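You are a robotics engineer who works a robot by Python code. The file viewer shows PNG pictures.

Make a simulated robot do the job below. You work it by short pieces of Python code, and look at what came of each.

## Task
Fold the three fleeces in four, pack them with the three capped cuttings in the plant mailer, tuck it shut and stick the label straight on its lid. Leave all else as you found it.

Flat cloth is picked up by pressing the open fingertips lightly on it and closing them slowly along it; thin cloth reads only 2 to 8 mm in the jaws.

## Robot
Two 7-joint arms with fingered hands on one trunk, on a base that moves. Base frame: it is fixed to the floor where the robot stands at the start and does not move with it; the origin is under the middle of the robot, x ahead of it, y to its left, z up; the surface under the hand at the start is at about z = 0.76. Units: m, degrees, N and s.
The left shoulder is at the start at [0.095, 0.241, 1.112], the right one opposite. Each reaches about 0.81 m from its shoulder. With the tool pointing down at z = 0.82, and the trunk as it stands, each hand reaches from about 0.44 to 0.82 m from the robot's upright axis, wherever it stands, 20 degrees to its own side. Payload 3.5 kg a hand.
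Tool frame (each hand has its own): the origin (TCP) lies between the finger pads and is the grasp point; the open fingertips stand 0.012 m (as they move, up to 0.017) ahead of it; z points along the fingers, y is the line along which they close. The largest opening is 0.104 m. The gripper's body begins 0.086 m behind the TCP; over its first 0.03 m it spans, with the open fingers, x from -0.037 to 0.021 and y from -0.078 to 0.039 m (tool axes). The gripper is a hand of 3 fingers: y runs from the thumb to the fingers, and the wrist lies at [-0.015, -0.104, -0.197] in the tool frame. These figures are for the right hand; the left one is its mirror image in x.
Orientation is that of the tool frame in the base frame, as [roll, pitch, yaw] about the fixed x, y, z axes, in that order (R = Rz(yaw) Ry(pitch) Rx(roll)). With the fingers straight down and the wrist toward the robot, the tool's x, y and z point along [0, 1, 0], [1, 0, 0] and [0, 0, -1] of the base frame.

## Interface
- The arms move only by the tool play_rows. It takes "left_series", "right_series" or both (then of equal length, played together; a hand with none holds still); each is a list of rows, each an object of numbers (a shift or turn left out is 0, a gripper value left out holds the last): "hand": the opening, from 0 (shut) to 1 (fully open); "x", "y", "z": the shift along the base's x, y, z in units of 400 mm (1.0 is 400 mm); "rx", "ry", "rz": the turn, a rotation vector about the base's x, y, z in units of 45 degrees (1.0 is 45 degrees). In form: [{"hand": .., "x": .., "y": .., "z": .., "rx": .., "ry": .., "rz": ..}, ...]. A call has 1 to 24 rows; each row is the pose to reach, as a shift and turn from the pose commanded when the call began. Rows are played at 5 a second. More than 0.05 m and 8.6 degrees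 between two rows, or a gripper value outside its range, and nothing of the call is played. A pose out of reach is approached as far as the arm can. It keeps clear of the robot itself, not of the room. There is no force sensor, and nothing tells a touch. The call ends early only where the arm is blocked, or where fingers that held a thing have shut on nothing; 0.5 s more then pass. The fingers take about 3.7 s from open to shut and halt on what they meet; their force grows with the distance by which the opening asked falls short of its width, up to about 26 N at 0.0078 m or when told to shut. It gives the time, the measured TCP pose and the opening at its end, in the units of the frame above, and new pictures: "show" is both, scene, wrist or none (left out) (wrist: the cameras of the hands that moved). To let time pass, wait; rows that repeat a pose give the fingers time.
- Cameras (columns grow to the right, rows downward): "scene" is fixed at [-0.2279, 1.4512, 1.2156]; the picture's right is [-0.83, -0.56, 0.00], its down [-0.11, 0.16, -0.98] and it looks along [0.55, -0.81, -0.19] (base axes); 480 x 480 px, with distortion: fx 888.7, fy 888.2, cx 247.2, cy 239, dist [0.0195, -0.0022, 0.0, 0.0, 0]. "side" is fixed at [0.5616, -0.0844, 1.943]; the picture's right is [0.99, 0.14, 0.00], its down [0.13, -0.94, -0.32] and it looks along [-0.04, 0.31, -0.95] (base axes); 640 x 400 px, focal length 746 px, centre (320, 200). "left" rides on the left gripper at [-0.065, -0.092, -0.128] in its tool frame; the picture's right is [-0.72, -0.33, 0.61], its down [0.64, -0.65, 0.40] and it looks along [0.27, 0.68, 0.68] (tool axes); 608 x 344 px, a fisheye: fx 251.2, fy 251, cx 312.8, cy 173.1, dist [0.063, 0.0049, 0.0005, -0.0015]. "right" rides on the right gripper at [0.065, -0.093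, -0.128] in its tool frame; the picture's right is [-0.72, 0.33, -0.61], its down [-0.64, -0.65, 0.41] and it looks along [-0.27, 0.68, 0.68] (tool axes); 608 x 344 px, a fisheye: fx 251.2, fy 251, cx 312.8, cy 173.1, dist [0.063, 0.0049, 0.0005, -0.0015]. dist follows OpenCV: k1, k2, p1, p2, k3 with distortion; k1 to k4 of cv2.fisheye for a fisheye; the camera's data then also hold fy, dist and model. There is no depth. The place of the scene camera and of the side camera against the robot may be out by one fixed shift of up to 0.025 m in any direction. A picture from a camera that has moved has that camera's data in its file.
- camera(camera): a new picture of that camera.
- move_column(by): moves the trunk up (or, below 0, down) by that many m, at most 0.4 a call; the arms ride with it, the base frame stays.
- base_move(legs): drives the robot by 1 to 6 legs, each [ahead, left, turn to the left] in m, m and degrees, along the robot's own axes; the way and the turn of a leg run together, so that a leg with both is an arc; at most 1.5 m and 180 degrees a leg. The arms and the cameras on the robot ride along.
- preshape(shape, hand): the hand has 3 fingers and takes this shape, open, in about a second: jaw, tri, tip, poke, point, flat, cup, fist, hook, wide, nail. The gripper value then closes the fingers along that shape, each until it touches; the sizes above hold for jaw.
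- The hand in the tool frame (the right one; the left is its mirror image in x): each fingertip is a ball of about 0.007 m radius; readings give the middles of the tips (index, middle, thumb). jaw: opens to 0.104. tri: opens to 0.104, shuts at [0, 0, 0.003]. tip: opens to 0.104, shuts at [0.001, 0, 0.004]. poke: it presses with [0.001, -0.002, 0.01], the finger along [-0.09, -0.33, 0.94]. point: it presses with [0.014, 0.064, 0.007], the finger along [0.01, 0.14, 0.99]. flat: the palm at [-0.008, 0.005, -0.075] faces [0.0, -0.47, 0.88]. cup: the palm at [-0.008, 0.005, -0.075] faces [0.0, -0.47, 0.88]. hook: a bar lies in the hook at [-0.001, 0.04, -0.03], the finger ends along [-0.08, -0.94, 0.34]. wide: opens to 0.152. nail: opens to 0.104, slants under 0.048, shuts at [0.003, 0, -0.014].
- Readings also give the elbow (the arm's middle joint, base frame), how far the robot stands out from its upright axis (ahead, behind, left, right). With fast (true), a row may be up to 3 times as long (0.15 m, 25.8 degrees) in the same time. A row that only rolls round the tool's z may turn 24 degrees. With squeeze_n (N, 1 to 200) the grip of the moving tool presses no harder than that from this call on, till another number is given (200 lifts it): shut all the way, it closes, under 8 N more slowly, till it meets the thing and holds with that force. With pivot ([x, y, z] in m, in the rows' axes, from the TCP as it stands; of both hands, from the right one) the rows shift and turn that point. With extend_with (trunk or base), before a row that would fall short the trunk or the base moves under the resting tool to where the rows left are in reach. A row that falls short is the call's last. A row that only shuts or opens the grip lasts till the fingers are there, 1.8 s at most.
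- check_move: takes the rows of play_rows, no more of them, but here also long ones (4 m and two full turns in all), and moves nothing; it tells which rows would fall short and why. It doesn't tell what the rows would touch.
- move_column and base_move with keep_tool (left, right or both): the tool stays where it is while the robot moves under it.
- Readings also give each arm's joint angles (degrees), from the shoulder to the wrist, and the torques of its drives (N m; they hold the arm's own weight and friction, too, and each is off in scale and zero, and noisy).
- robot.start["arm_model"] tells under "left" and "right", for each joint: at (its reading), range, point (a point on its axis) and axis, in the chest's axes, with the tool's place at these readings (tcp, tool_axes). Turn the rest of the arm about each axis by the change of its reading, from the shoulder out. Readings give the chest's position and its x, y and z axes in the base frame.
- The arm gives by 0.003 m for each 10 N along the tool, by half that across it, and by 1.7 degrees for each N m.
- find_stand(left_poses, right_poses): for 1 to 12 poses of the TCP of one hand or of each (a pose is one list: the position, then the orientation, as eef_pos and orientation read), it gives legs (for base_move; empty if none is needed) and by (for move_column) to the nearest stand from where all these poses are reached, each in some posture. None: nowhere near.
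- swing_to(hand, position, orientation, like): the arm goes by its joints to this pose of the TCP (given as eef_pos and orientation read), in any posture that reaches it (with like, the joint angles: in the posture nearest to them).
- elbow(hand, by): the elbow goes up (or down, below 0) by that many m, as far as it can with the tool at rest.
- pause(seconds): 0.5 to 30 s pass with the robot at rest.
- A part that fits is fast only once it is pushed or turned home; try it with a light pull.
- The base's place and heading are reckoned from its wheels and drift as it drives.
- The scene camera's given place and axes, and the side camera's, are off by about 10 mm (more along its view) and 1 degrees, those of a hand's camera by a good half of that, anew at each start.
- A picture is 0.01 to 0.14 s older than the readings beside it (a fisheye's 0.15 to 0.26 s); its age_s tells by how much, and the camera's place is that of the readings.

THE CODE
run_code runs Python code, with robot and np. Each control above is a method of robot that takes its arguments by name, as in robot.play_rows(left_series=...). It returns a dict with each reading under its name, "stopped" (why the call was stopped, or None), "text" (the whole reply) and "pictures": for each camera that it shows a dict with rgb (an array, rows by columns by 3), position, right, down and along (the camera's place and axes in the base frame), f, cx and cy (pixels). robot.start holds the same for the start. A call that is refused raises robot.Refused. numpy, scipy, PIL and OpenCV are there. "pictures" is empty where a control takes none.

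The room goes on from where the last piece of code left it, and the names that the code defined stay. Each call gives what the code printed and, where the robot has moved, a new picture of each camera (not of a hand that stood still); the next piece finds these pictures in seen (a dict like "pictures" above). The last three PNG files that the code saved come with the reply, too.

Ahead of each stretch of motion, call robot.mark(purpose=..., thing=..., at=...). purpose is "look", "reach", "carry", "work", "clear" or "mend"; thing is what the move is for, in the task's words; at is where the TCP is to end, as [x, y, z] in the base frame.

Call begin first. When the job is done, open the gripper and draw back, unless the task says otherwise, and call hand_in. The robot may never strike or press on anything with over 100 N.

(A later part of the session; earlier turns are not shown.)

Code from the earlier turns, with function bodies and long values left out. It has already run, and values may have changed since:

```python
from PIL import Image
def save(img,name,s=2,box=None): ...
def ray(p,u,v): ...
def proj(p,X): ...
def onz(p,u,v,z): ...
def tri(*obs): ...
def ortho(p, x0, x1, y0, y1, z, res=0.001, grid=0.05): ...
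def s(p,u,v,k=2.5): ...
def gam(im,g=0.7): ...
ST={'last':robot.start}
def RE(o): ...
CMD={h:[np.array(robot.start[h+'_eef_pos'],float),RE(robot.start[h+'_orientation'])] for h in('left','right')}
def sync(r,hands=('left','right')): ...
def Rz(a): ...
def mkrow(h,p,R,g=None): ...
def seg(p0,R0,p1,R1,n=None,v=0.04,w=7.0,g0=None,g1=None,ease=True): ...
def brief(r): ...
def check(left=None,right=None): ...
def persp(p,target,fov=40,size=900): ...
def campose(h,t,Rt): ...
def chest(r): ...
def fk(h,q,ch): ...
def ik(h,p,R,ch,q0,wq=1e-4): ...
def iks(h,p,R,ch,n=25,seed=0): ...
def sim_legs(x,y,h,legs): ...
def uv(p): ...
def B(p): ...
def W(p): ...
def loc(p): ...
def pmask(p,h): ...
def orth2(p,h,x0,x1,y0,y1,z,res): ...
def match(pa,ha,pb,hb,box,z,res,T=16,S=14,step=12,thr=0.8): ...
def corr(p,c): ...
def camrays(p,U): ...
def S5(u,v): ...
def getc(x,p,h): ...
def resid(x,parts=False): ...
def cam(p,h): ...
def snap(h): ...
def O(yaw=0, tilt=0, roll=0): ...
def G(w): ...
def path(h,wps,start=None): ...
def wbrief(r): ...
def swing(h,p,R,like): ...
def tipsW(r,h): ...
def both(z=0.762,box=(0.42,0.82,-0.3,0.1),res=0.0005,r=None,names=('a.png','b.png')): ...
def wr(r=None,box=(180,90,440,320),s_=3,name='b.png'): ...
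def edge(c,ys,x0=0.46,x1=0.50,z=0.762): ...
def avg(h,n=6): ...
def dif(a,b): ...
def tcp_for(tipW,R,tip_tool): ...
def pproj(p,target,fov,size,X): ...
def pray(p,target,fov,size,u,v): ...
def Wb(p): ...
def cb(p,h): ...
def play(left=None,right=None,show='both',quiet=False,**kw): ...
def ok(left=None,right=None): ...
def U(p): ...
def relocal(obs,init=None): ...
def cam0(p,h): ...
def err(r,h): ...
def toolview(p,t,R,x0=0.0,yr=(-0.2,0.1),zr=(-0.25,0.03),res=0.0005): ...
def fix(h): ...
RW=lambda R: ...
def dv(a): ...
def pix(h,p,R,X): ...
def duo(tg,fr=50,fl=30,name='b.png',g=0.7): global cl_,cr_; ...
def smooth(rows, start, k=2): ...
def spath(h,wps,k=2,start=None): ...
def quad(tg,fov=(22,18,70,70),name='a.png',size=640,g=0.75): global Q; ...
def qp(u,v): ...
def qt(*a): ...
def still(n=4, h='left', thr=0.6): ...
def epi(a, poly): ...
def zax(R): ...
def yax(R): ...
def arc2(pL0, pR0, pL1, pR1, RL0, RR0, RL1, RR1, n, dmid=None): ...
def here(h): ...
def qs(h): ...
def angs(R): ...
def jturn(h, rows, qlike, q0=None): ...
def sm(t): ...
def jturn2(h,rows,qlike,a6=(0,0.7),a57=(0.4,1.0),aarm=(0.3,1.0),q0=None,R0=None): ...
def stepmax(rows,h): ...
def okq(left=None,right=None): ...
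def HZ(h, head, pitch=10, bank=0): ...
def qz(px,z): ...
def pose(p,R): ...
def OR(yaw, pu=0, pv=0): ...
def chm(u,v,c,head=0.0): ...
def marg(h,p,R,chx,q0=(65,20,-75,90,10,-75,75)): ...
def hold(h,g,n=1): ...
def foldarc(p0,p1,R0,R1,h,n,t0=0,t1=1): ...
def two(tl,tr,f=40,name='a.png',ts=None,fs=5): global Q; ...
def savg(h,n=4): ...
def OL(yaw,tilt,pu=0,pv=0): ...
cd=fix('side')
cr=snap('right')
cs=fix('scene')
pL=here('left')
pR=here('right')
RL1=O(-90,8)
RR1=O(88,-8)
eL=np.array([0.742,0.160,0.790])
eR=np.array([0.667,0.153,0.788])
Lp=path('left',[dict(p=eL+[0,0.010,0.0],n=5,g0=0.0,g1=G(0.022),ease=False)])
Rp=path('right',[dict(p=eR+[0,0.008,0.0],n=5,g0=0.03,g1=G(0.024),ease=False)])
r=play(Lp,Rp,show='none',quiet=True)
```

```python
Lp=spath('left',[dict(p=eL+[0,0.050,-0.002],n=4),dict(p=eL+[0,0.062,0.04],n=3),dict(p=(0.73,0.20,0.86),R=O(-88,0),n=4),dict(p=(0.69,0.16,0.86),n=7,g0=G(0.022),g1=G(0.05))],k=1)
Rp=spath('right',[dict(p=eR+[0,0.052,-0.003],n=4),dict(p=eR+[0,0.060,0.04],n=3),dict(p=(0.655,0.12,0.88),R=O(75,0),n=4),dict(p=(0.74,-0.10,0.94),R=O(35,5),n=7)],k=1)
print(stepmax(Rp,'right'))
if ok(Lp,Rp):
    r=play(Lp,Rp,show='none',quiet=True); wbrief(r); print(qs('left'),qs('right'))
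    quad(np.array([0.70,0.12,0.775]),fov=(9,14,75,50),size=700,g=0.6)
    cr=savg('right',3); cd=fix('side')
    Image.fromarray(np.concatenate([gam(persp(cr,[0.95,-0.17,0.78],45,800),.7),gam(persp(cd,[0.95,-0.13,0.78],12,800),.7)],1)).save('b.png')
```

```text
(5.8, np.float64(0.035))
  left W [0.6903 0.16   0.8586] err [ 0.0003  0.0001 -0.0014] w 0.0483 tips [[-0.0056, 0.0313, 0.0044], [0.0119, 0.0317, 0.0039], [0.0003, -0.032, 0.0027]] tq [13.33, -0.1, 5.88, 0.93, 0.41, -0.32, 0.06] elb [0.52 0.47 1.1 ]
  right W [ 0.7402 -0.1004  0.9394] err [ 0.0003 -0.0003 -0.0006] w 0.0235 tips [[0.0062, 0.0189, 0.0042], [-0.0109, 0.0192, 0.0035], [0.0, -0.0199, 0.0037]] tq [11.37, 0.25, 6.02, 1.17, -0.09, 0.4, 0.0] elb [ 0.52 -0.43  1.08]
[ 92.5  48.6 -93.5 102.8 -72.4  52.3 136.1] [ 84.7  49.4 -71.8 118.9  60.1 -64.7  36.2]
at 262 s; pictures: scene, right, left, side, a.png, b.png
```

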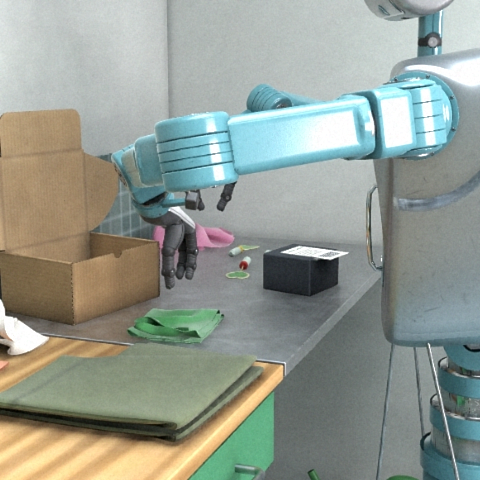

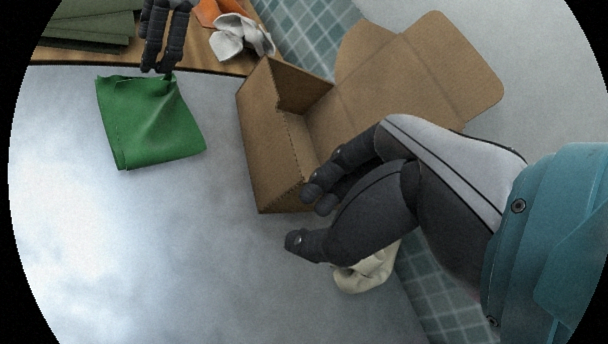

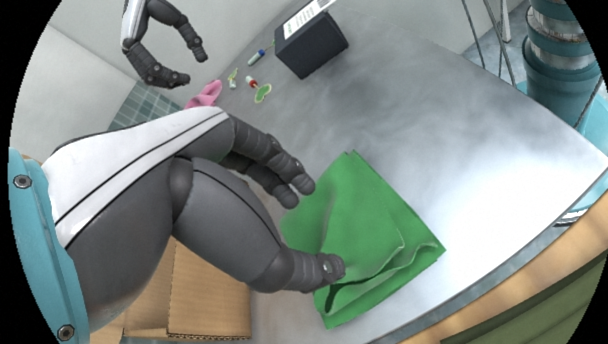

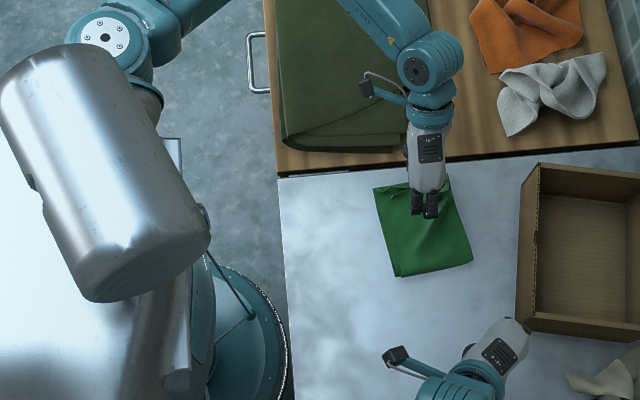

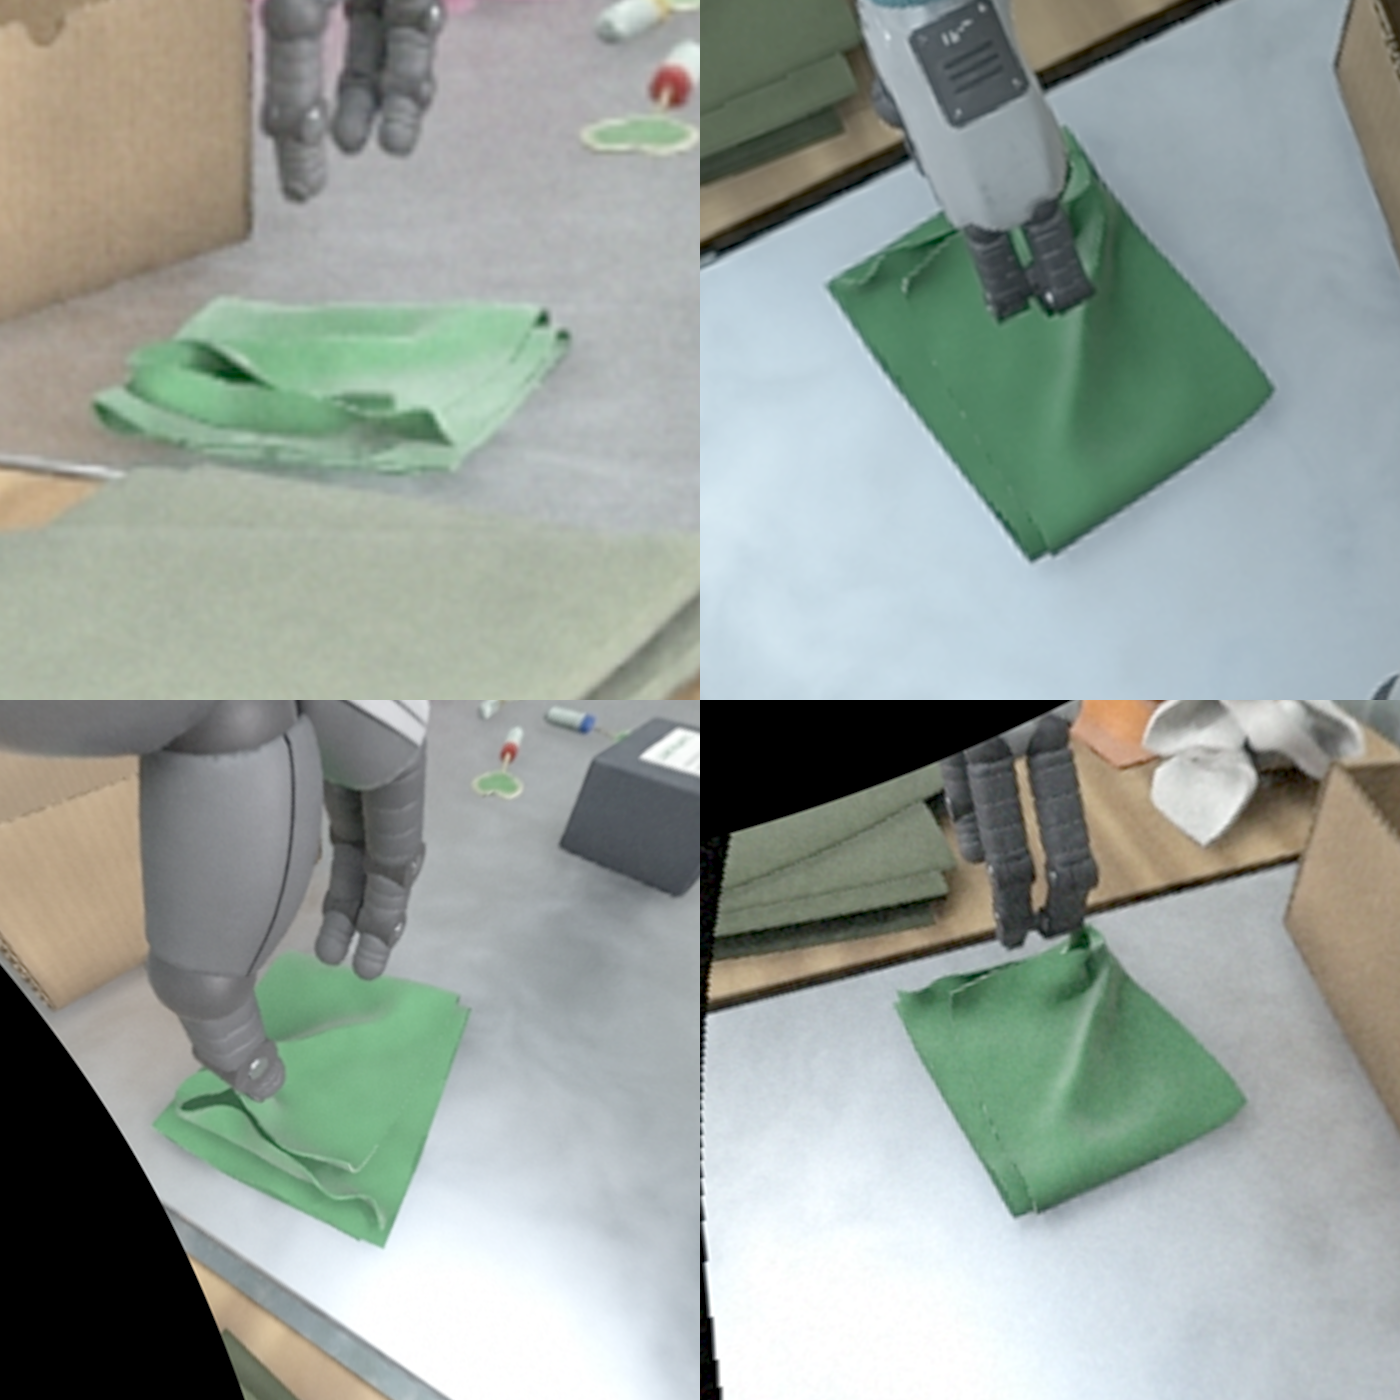

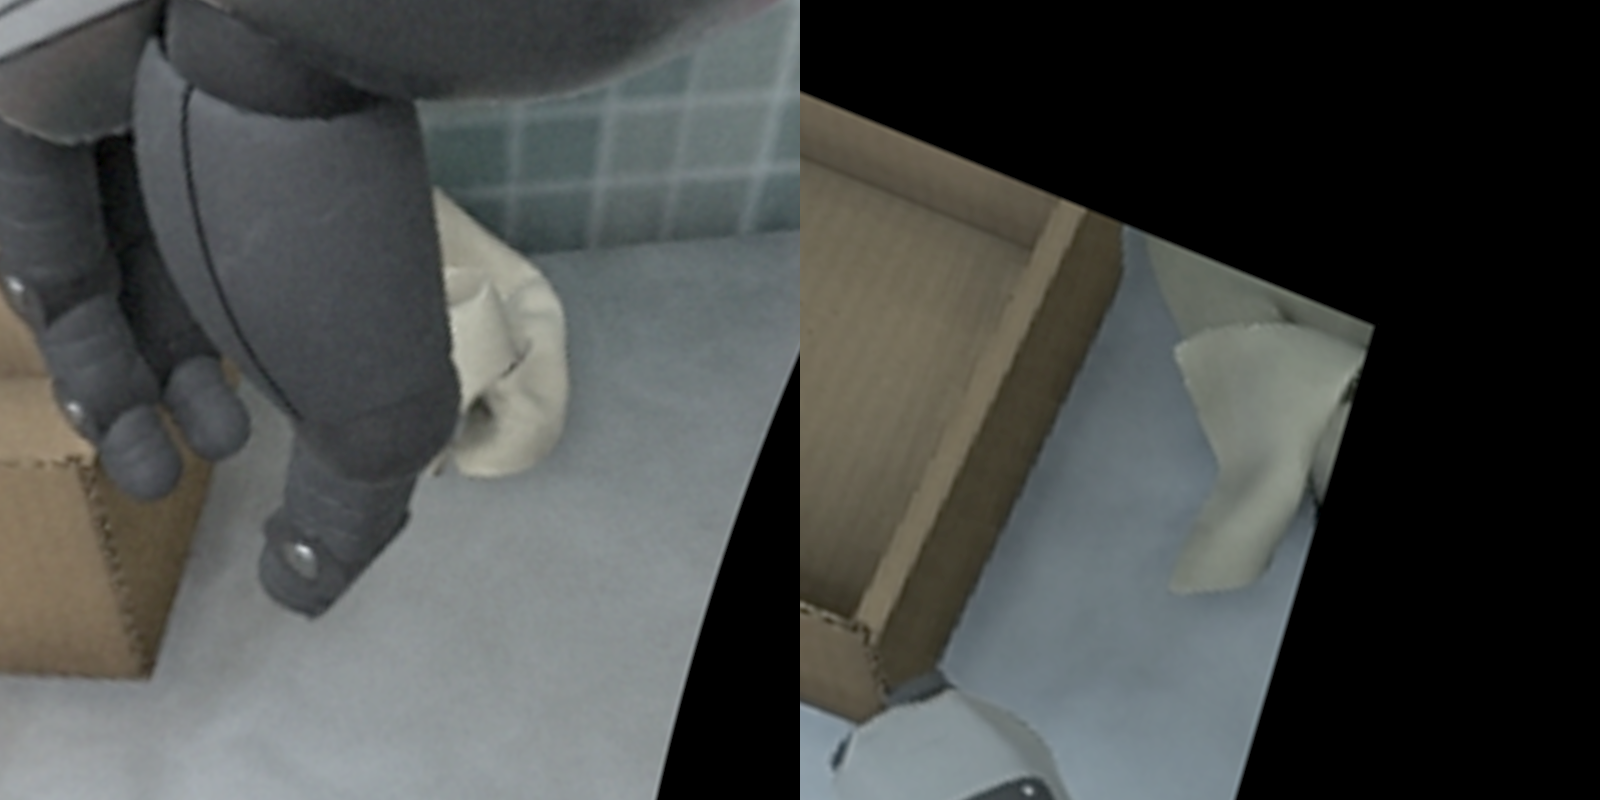

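```python
pp=np.array([0.678,0.112,0.7755])
robot.mark(purpose='carry',thing='green fleece',at=list(B(np.array([0.535,0.13,0.776]))))
Lp=spath('left',[dict(p=pp+[0,0.005,0.03],R=O(-85,1),n=4),dict(p=pp,n=4,ease=True)],k=1)
Lp+=path('left',[dict(p=pp+[-0.025,0.003,0],n=4)],start=Lp[-1])
Rp=path('right',[dict(p=(0.83,-0.165,0.87),R=O(10,5),n=12)])
if ok(Lp,Rp):
    r=play(Lp,Rp,show='none',quiet=True); wbrief(r); print(tipsW(r,'left'))
    quad(np.array([0.68,0.12,0.775]),fov=(9,14,75,50),size=700,g=0.6)
    cr=savg('right',3); cd=fix('side'); cs=savg('scene',2)
    Image.fromarray(np.concatenate([gam(persp(cr,[0.95,-0.16,0.78],55,800),.8),gam(persp(cd,[0.95,-0.13,0.78],12,800),.7)],1)).save('b.png')
```

```text
left W [0.6534 0.1153 0.7751] err [ 0.0003  0.0003 -0.0004] w 0.0502 tips [[-0.0056, 0.0313, 0.0044], [0.0119, 0.0317, 0.0039], [0.0003, -0.032, 0.0027]] tq [11.08, 0.58, 4.48, 1.5, 0.3, -0.08, 0.01] elb [0.53 0.45 1.06]
  right W [ 0.8306 -0.1651  0.8685] err [ 0.0006  0.0001 -0.0015] w 0.0235 tips [[0.0062, 0.0189, 0.0042], [-0.0109, 0.0192, 0.0035], [0.0, -0.0199, 0.0037]] tq [11.79, 0.56, 6.6, 1.23, -0.15, 0.47, -0.03] elb [ 0.53 -0.41  1.05]
[[0.6505 0.0835 0.7712]
 [0.668  0.0846 0.7717]
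 [0.6509 0.1471 0.7719]]
at 265 s; pictures: scene, right, left, side, a.png, b.png
```

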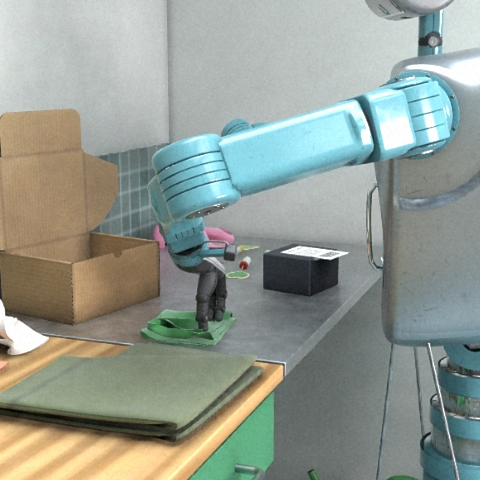

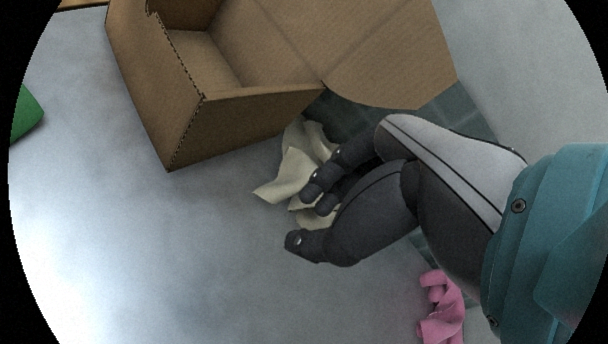

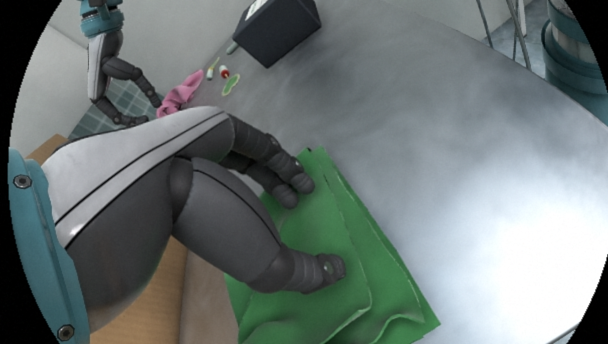

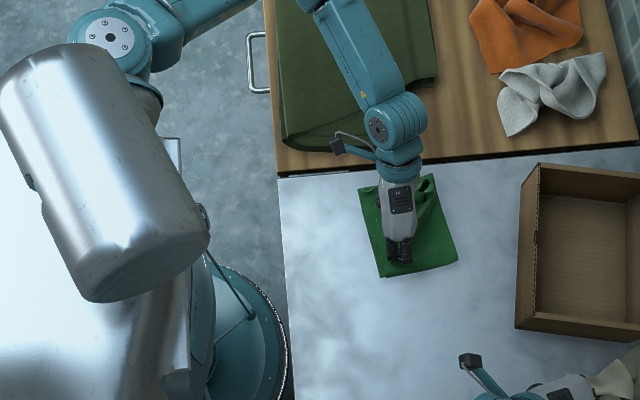

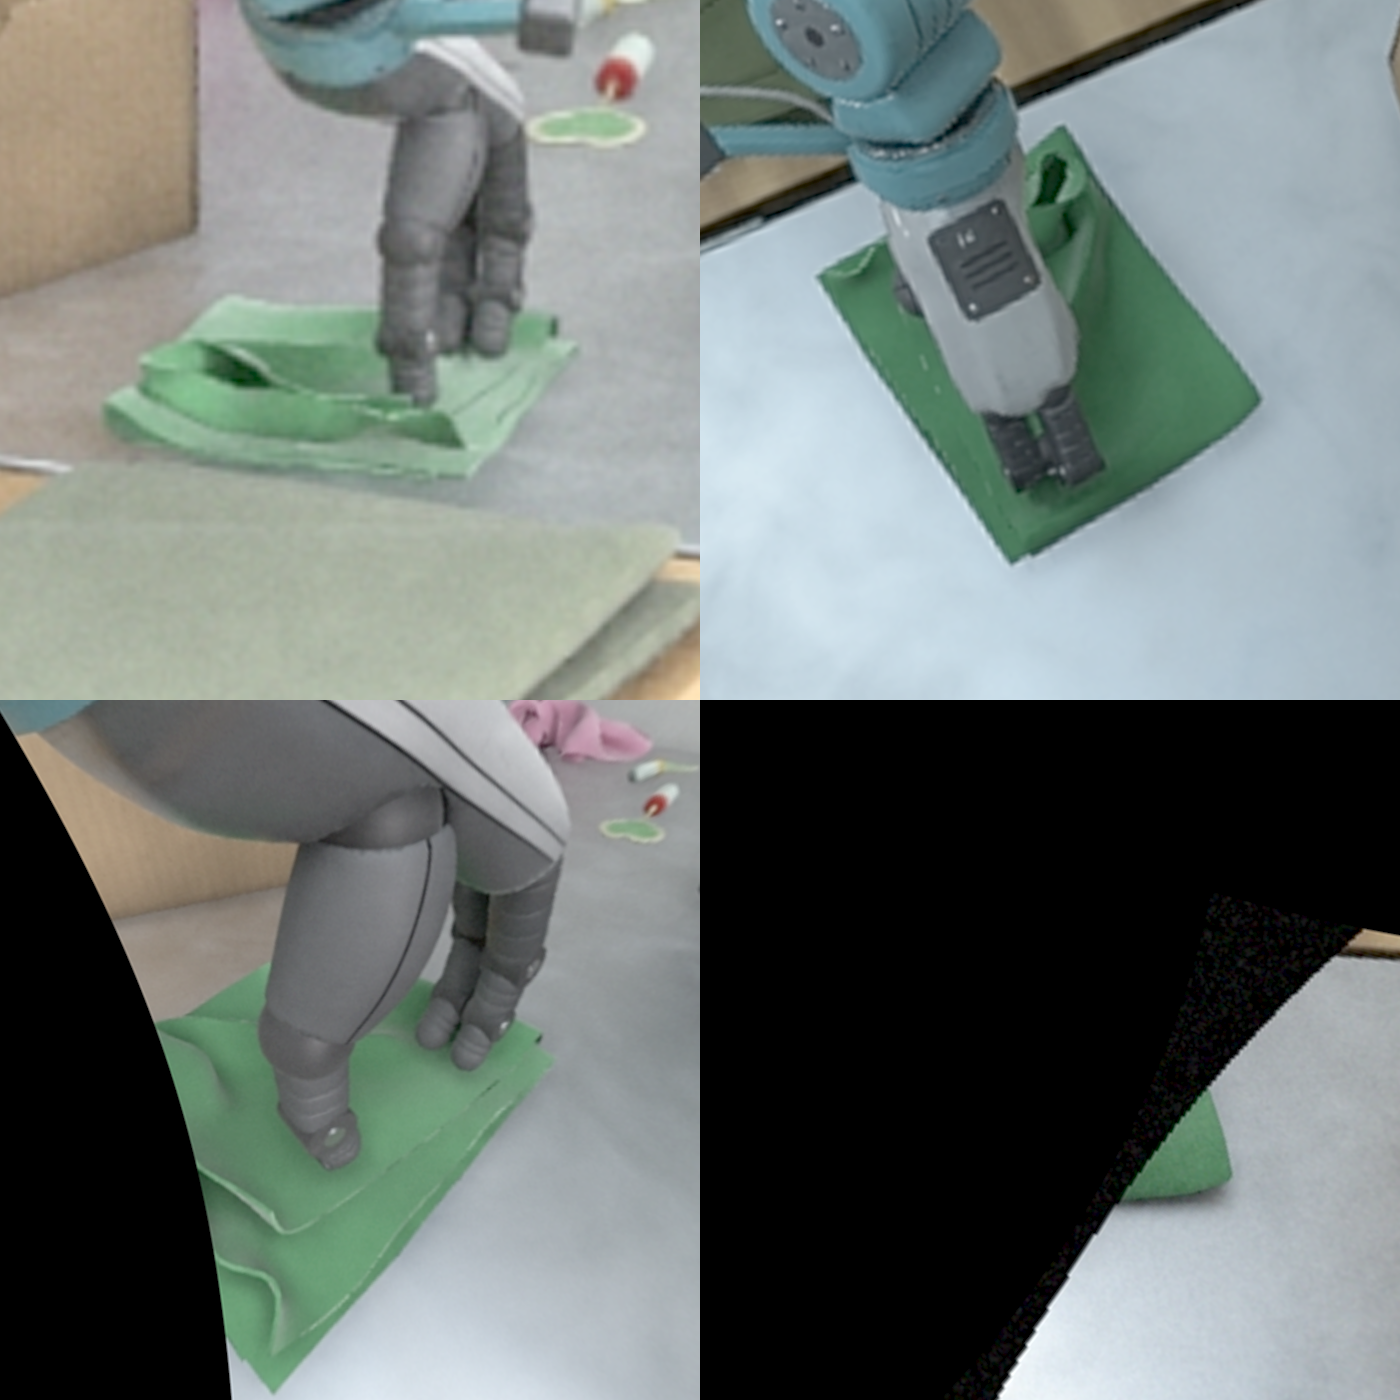

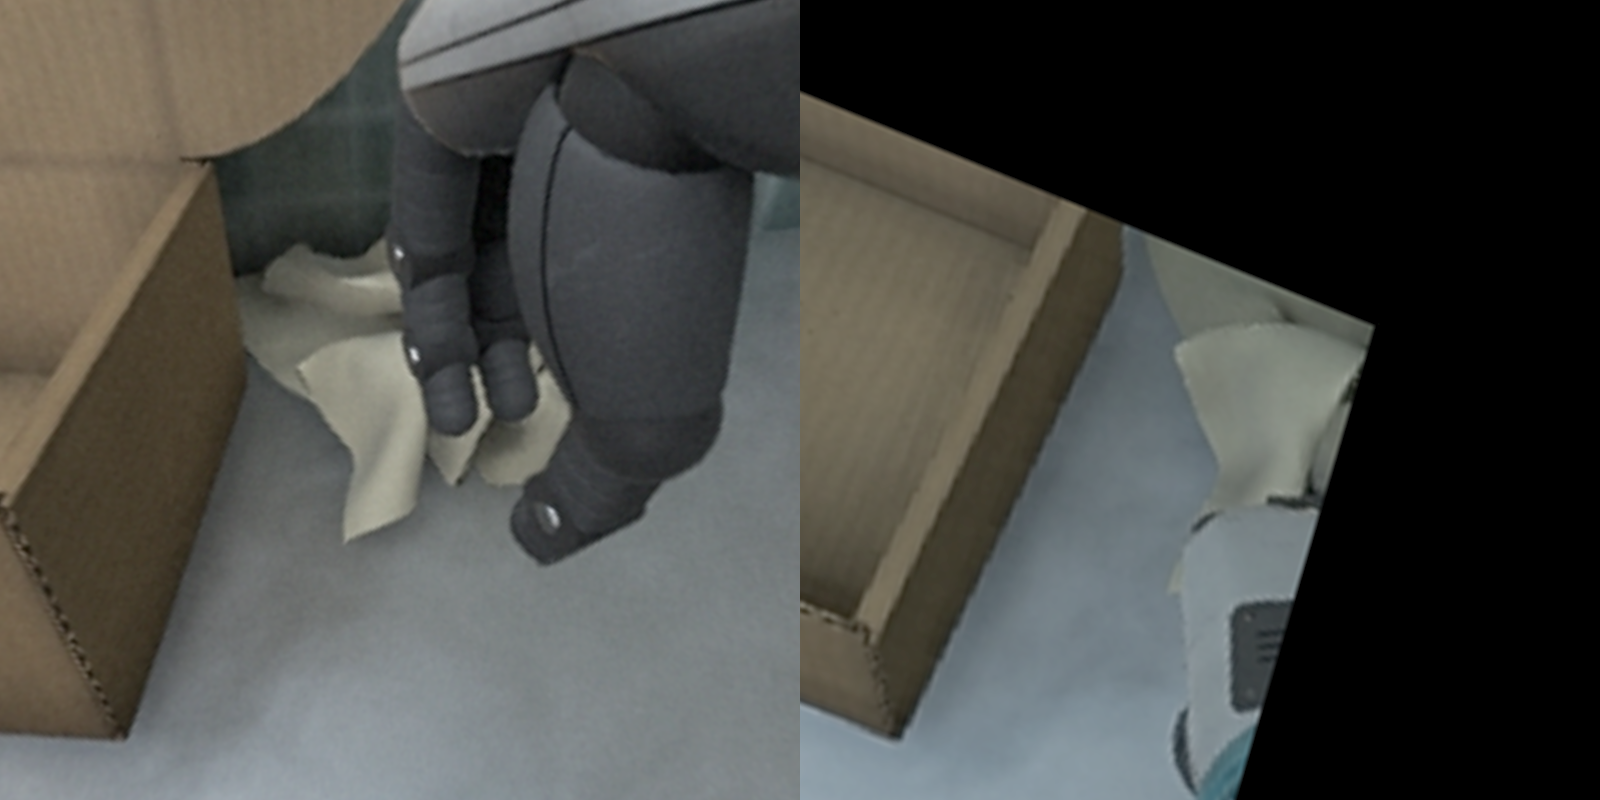

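```python
tgr=np.array([0.95,-0.16,0.78]); tgs=np.array([0.95,-0.13,0.78])
def rr(u,v): return pray(cr,tgr,55,800,u,v)
def ss(u,v): return pray(cd,tgs,12,800,u-800,v)
print('tip',tri(rr(345,542),ss(1170,590)), onz(*rr(345,542),0.761))
print('right',tri(rr(415,508),ss(1255,590)))
print('left waist',tri(rr(353,455),ss(1220,462)))
print('back',tri(rr(300,367),ss(1176,347)))
Lp=path('left',[dict(p=(0.527,0.128,0.7755),R=O(-92,1),n=12)])
if ok(Lp,None):
    r=play(Lp,None,show='none',quiet=True); wbrief(r); print(qs('left'))
    cd2=fix('side'); Image.fromarray(gam(ortho(cd2,0.45,0.85,-0.15,0.26,0.764,0.0005,0.02),.7)).save('a.png')
```

```text
tip (array([ 0.8894, -0.1306,  0.7645]), [0.0011, 0.0011]) [ 0.8925 -0.1297  0.761 ]
right (array([ 0.8907, -0.1579,  0.7772]), [0.0015, 0.0015])
left waist (array([ 0.9361, -0.1386,  0.7634]), [0.0009, 0.0009])
back (array([ 0.9613, -0.1198,  0.7939]), [0.0004, 0.0004])
  left W [0.5275 0.128  0.7755] err [0.0005 0.0001 0.    ] w 0.0501 tips [[-0.0056, 0.0313, 0.0044], [0.0119, 0.0317, 0.0039], [0.0003, -0.032, 0.0027]] tq [8.46, 0.88, 3.42, 2.56, 0.29, -0.2, 0.04] elb [0.49 0.49 1.06]
  right W [ 0.8302 -0.165   0.8688] err [ 0.0002  0.0001 -0.0012] w 0.0235 tips [[0.0062, 0.0189, 0.0042], [-0.0109, 0.0192, 0.0035], [0.0, -0.0199, 0.0037]] tq [12.46, 1.59, 6.22, 2.13, -0.23, 0.35, 0.03] elb [ 0.53 -0.41  1.05]
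[  83.    53.8 -107.9  130.8 -110.5   36.5  164.7]
at 268 s; pictures: scene, left, side, a.png
```

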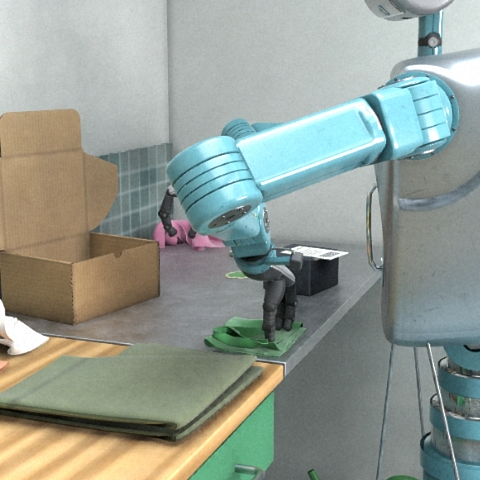

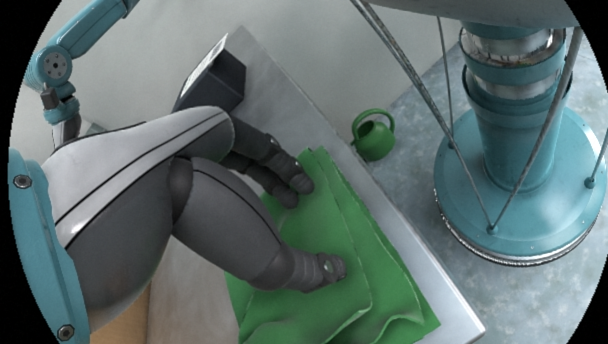

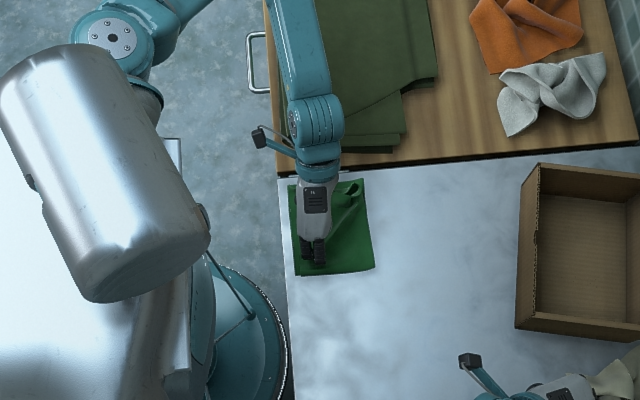

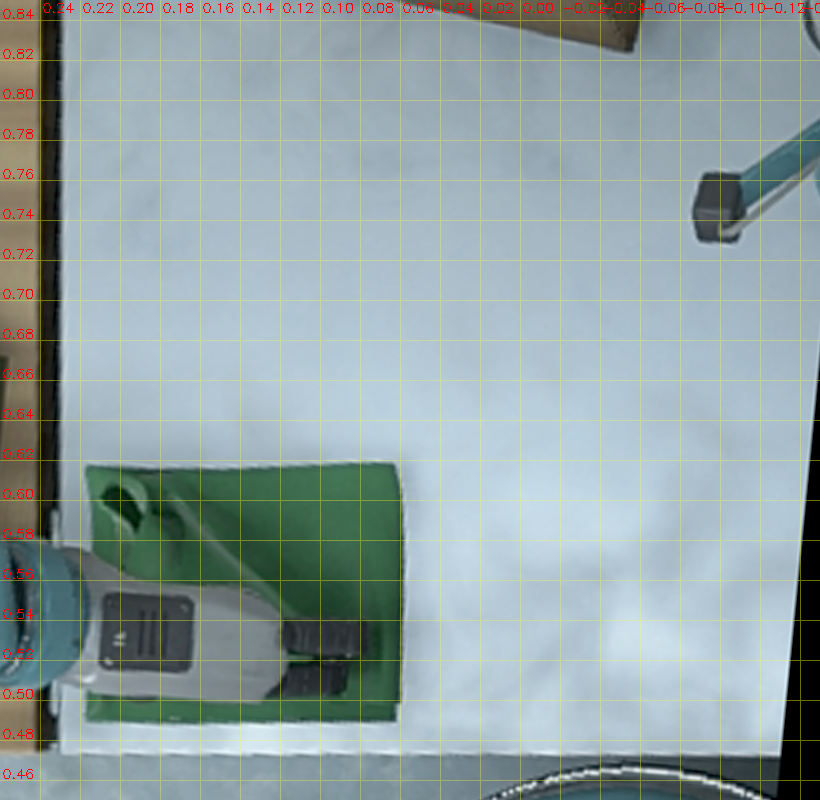

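```python
Rg=O(0,25)
th=np.array([0.0,-0.017,0.003])
pT=np.array([0.880,-0.152,0.7685])      # thumb tip before the hem
Pg=tcp_for(pT,Rg,th); print(Pg)
pre=Pg+[-0.015,0,0.025]
Rp=path('right',[dict(p=pre,R=Rg,n=10,g0=G(0.0235),g1=G(0.02))])
L0=path('left',[dict(p=(0.535,0.13,0.83),n=4)])
pLs=np.array([0.63,0.17,0.97]); RLs=HZ('left',-50,15)
L1=path('left',[dict(p=pLs,R=RLs,n=18,g0=G(0.05),g1=G(0.035))],start=L0[-1])
print(okq(L0+L1,Rp))
ch=chest(ST['last'])
for m,q,e in iks('left',B(pLs),RLs,ch,n=14): print(round(m),np.round(q),np.round(W(e),2))
q0,_=ik('left',L0[-1][0],L0[-1][1],ch,qs('left'))
for a6,a57 in (((0,1),(0,1)),((0,0.8),(0.3,1)),((0.2,1),(0,0.5))):
    L2,QQ=jturn2('left',L1,[30,30,-60,125,-60,-60,150],a6,a57,(0,1),q0=q0,R0=L0[-1][1]); print(np.round(QQ[-1]),stepmax(L0+L2,'left'),okq(L0+L2,Rp))
```

```text
[ 0.8941 -0.152   0.7784]
(False, 'left hand would fall short: row 16, 17, 18, 19, 20, 21, 22 (row 16: joint 4 at its end (1 is at the shoulder); short by 0.006 m and 5.0 degrees; the last pose is in reach')
[ 16.  66. -55. 150. -50. -55. 170.] (8.6, np.float64(0.016)) (False, 'left hand would fall short: row 16, 17, 18, 19, 20, 21, 22 (row 16: joint 4 at its end (1 is at the shoulder); short by 0.006 m and 4.0 degrees; the last pose is in reach')
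[ 16.  66. -55. 150. -50. -55. 170.] (10.6, np.float64(0.016)) (False, 'left hand would fall short: row 16, 17, 18, 19, 20, 21, 22 (row 16: joint 4, 7 at its end (1 is at the shoulder); short by 0.011 m and 10.0 degrees; the last pose is in r')
[ 16.  66. -55. 150. -50. -55. 170.] (12.9, np.float64(0.016)) (False, 'left hand would fall short: row 17, 18, 19, 20, 21, 22 (row 17: joint 4 at its end (1 is at the shoulder); short by 0.01 m and 6.0 degrees; the last pose is in reach with')
at 268 s; pictures: scene, side
```

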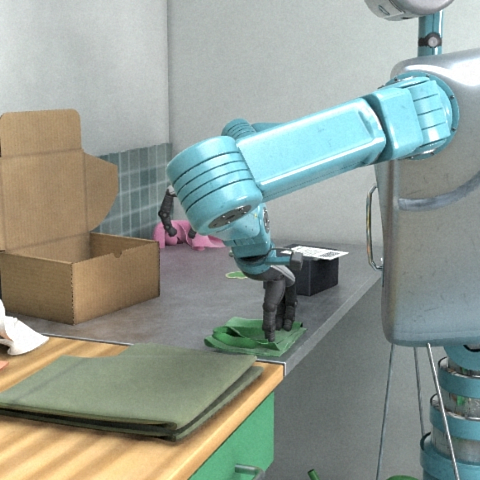

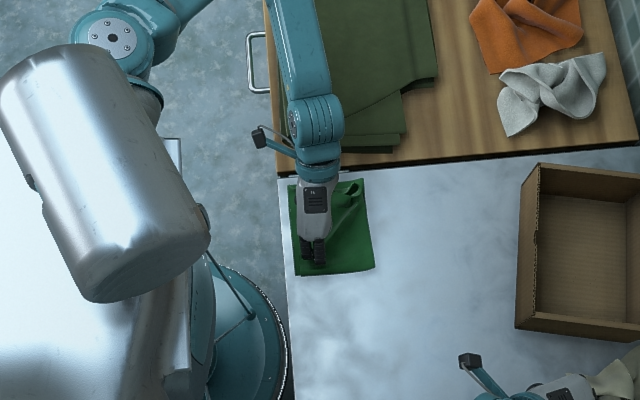

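```python
found=None
for pLs,RLs in ((np.array([0.69,0.14,0.94]),HZ('left',-60,20)),(np.array([0.70,0.14,0.93]),HZ('left',-70,30))):
    L1=path('left',[dict(p=pLs,R=RLs,n=18,g0=G(0.05),g1=G(0.035))],start=L0[-1])
    v=okq(smooth(L0+L1,CMD['left'],1),Rp); print(v)
    if v[0] and found is None: found=smooth(L0+L1,CMD['left'],1)
if found:
    robot.mark(purpose='reach',thing='beige fleece',at=list(B(Pg)))
    r=play(found,Rp,show='none',quiet=True); wbrief(r); print(qs('left'),qs('right'))
    quad(np.array([0.90,-0.15,0.775]),fov=(5,8,20,40),size=700,g=0.7)
```

```text
(True, '')
(False, "left hand would fall short: row 15, 16, 17, 18, 19, 20, 21, 22 (row 15: the arm would meet the robot's body; short by 0.008 m and 5.0 degrees; another posture of the arm ")
Traceback (most recent call last):
  File "code121", line 8, in <module>
    r=play(found,Rp,show='none',quiet=True); wbrief(r); print(qs('left'),qs('right'))
  File "code48", line 9, in play
    r=robot.play_rows(show=show if i+L>=n else 'none',**a,**kw)
Refused: row 11 steps farther than a row can; nothing moved
at 268 s; pictures: scene, side
```

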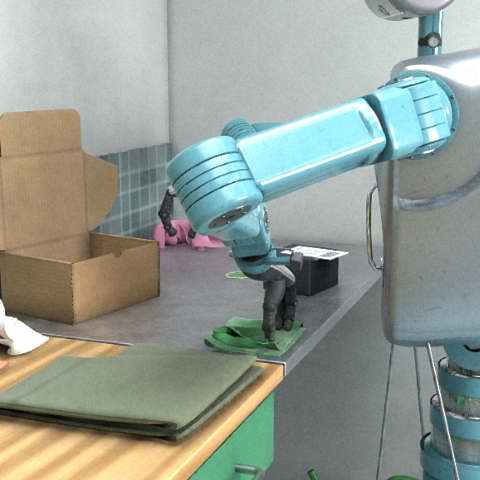

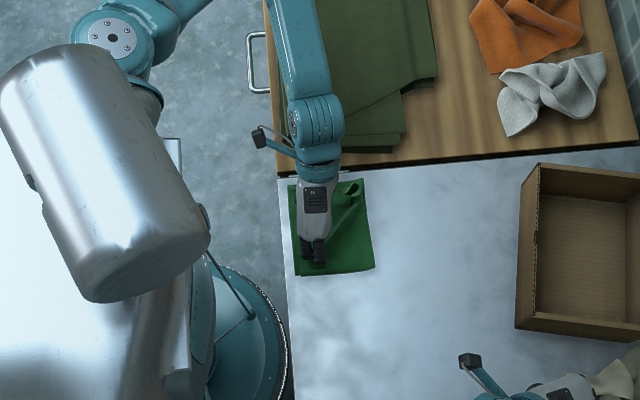

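```python
pLs,RLs=np.array([0.69,0.14,0.94]),HZ('left',-60,20)
L0=path('left',[dict(p=(0.535,0.13,0.83),n=4)])
L1=path('left',[dict(p=pLs,R=RLs,n=20,g0=G(0.05),g1=G(0.035),ease=False)],start=L0[-1])
Lp=smooth(L0+L1,CMD['left'],1); print(stepmax(Lp,'left'))
Rp=path('right',[dict(p=pre,R=Rg,n=14,g0=G(0.0235),g1=G(0.02))])
if ok(Lp,Rp):
    robot.mark(purpose='reach',thing='beige fleece',at=list(B(Pg)))
    r=play(Lp,Rp,show='none',quiet=True); wbrief(r); print(qs('left'),qs('right'))
    quad(np.array([0.90,-0.15,0.775]),fov=(5,8,20,40),size=700,g=0.7)
```

```text
(6.6, np.float64(0.015))
  left W [0.69   0.1405 0.9383] err [-0.0001  0.0005 -0.0017] w 0.0355 tips [[-0.0057, 0.025, 0.0039], [0.0116, 0.0252, 0.0041], [-0.0007, -0.0247, 0.0035]] tq [8.78, 2.11, 4.36, 3.42, -0.74, -0.05, 0.02] elb [0.44 0.52 1.04]
  right W [ 0.8796 -0.1517  0.8022] err [ 0.0004  0.0003 -0.0012] w 0.0213 tips [[0.0055, 0.0169, 0.0046], [-0.0106, 0.018, 0.0043], [0.0003, -0.019, 0.0028]] tq [11.21, 0.93, 5.68, 2.96, -0.49, 0.14, 0.09] elb [ 0.52 -0.37  0.98]
[ 66.9  62.7 -91.4 141.2 -20.4 -58.4 166.2] [ 63.7  36.6 -74.6  91.9   0.2 -54.7  77.6]
at 273 s; pictures: scene, right, left, side, a.png
```

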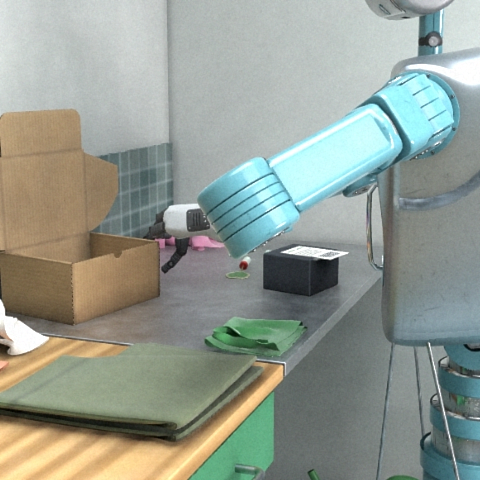

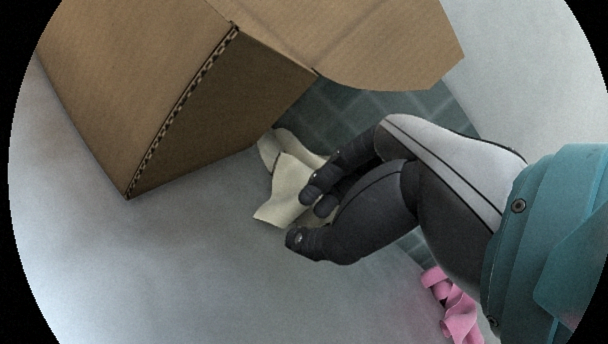

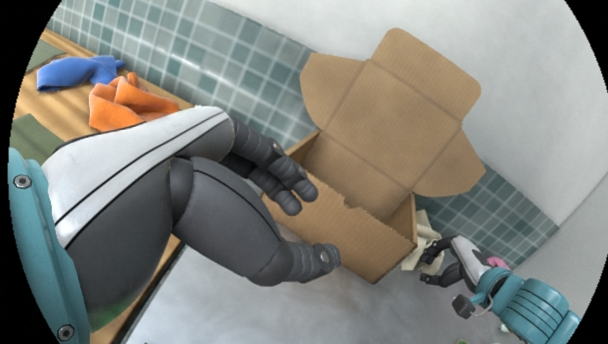

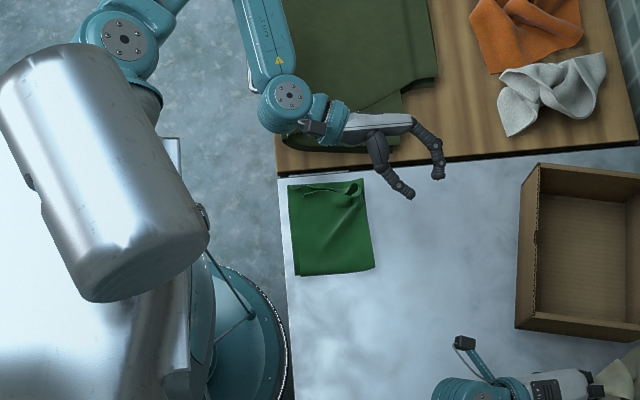

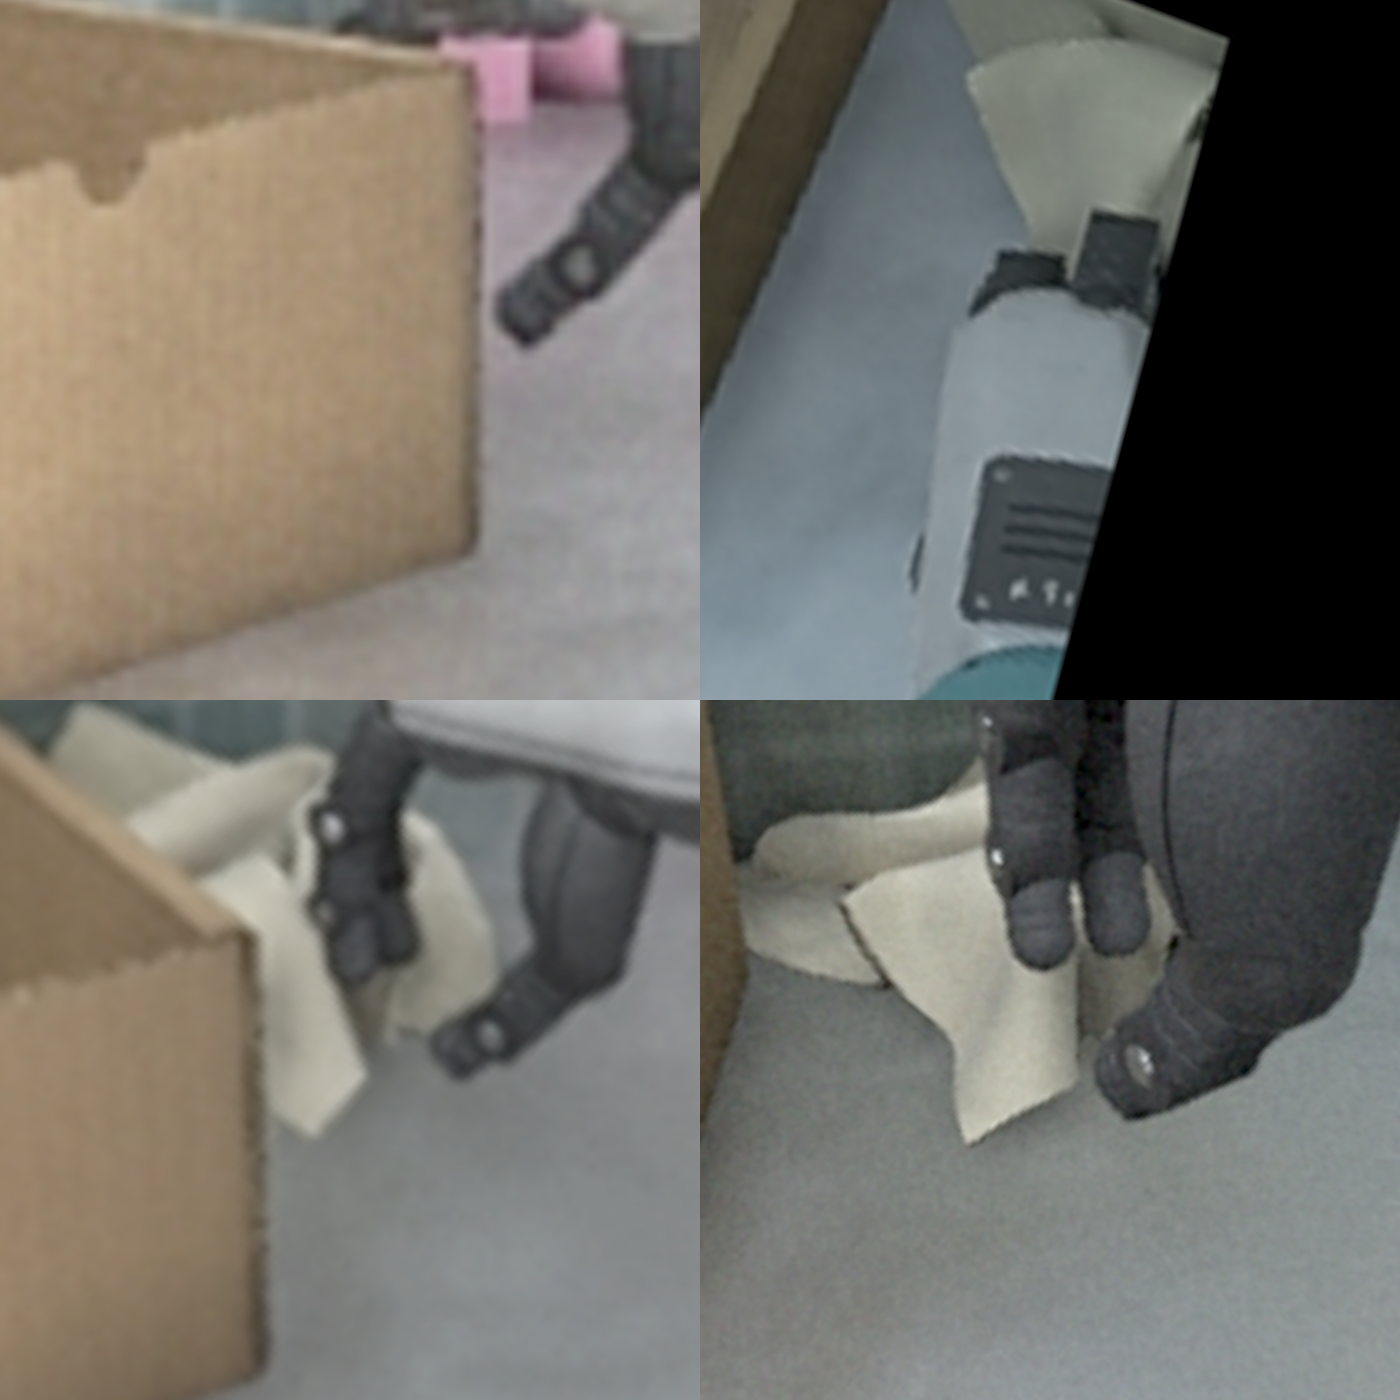

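```python
Rg=O(0,30); th=np.array([0.0,-0.022,0.003])
P0=tcp_for(np.array([0.874,-0.154,0.7705]),Rg,th); P1=tcp_for(np.array([0.903,-0.154,0.7705]),Rg,th); print(P0,P1)
Rp=spath('right',[dict(p=P0,R=Rg,n=4,g0=G(0.021),g1=G(0.03)),dict(p=P1,n=5)],k=1)
r=play(None,Rp,show='none',quiet=True); wbrief(r); print(tipsW(r,'right'))
cr=savg('right',2); cl=snap('left'); cs=fix('scene')
Image.fromarray(np.concatenate([gam(persp(cr,[0.905,-0.15,0.775],36,750),.7),gam(persp(cl,[0.905,-0.15,0.775],16,750),.7)],1)).save('a.png')
```

```text
[ 0.8916 -0.154   0.7841] [ 0.9206 -0.154   0.7841]
  left W [0.6898 0.14   0.9384] err [-0.0002 -0.     -0.0016] w 0.0355 tips [[-0.0057, 0.025, 0.0039], [0.0116, 0.0252, 0.0041], [-0.0007, -0.0247, 0.0035]] tq [8.28, 2.67, 4.51, 3.16, -0.84, 0.04, -0.01] elb [0.44 0.52 1.04]
  right W [ 0.9204 -0.1544  0.7839] err [-0.0001 -0.0005 -0.0002] w 0.0287 tips [[0.0061, 0.0219, 0.0041], [-0.0112, 0.0219, 0.004], [0.0006, -0.0235, 0.0036]] tq [11.35, 1.25, 5.0, 2.44, -0.33, -0.09, 0.06] elb [ 0.52 -0.35  0.97]
[[ 0.9414 -0.1483  0.7913]
 [ 0.9414 -0.1656  0.7914]
 [ 0.9018 -0.1539  0.769 ]]
at 276 s; pictures: scene, right, side, a.png
```

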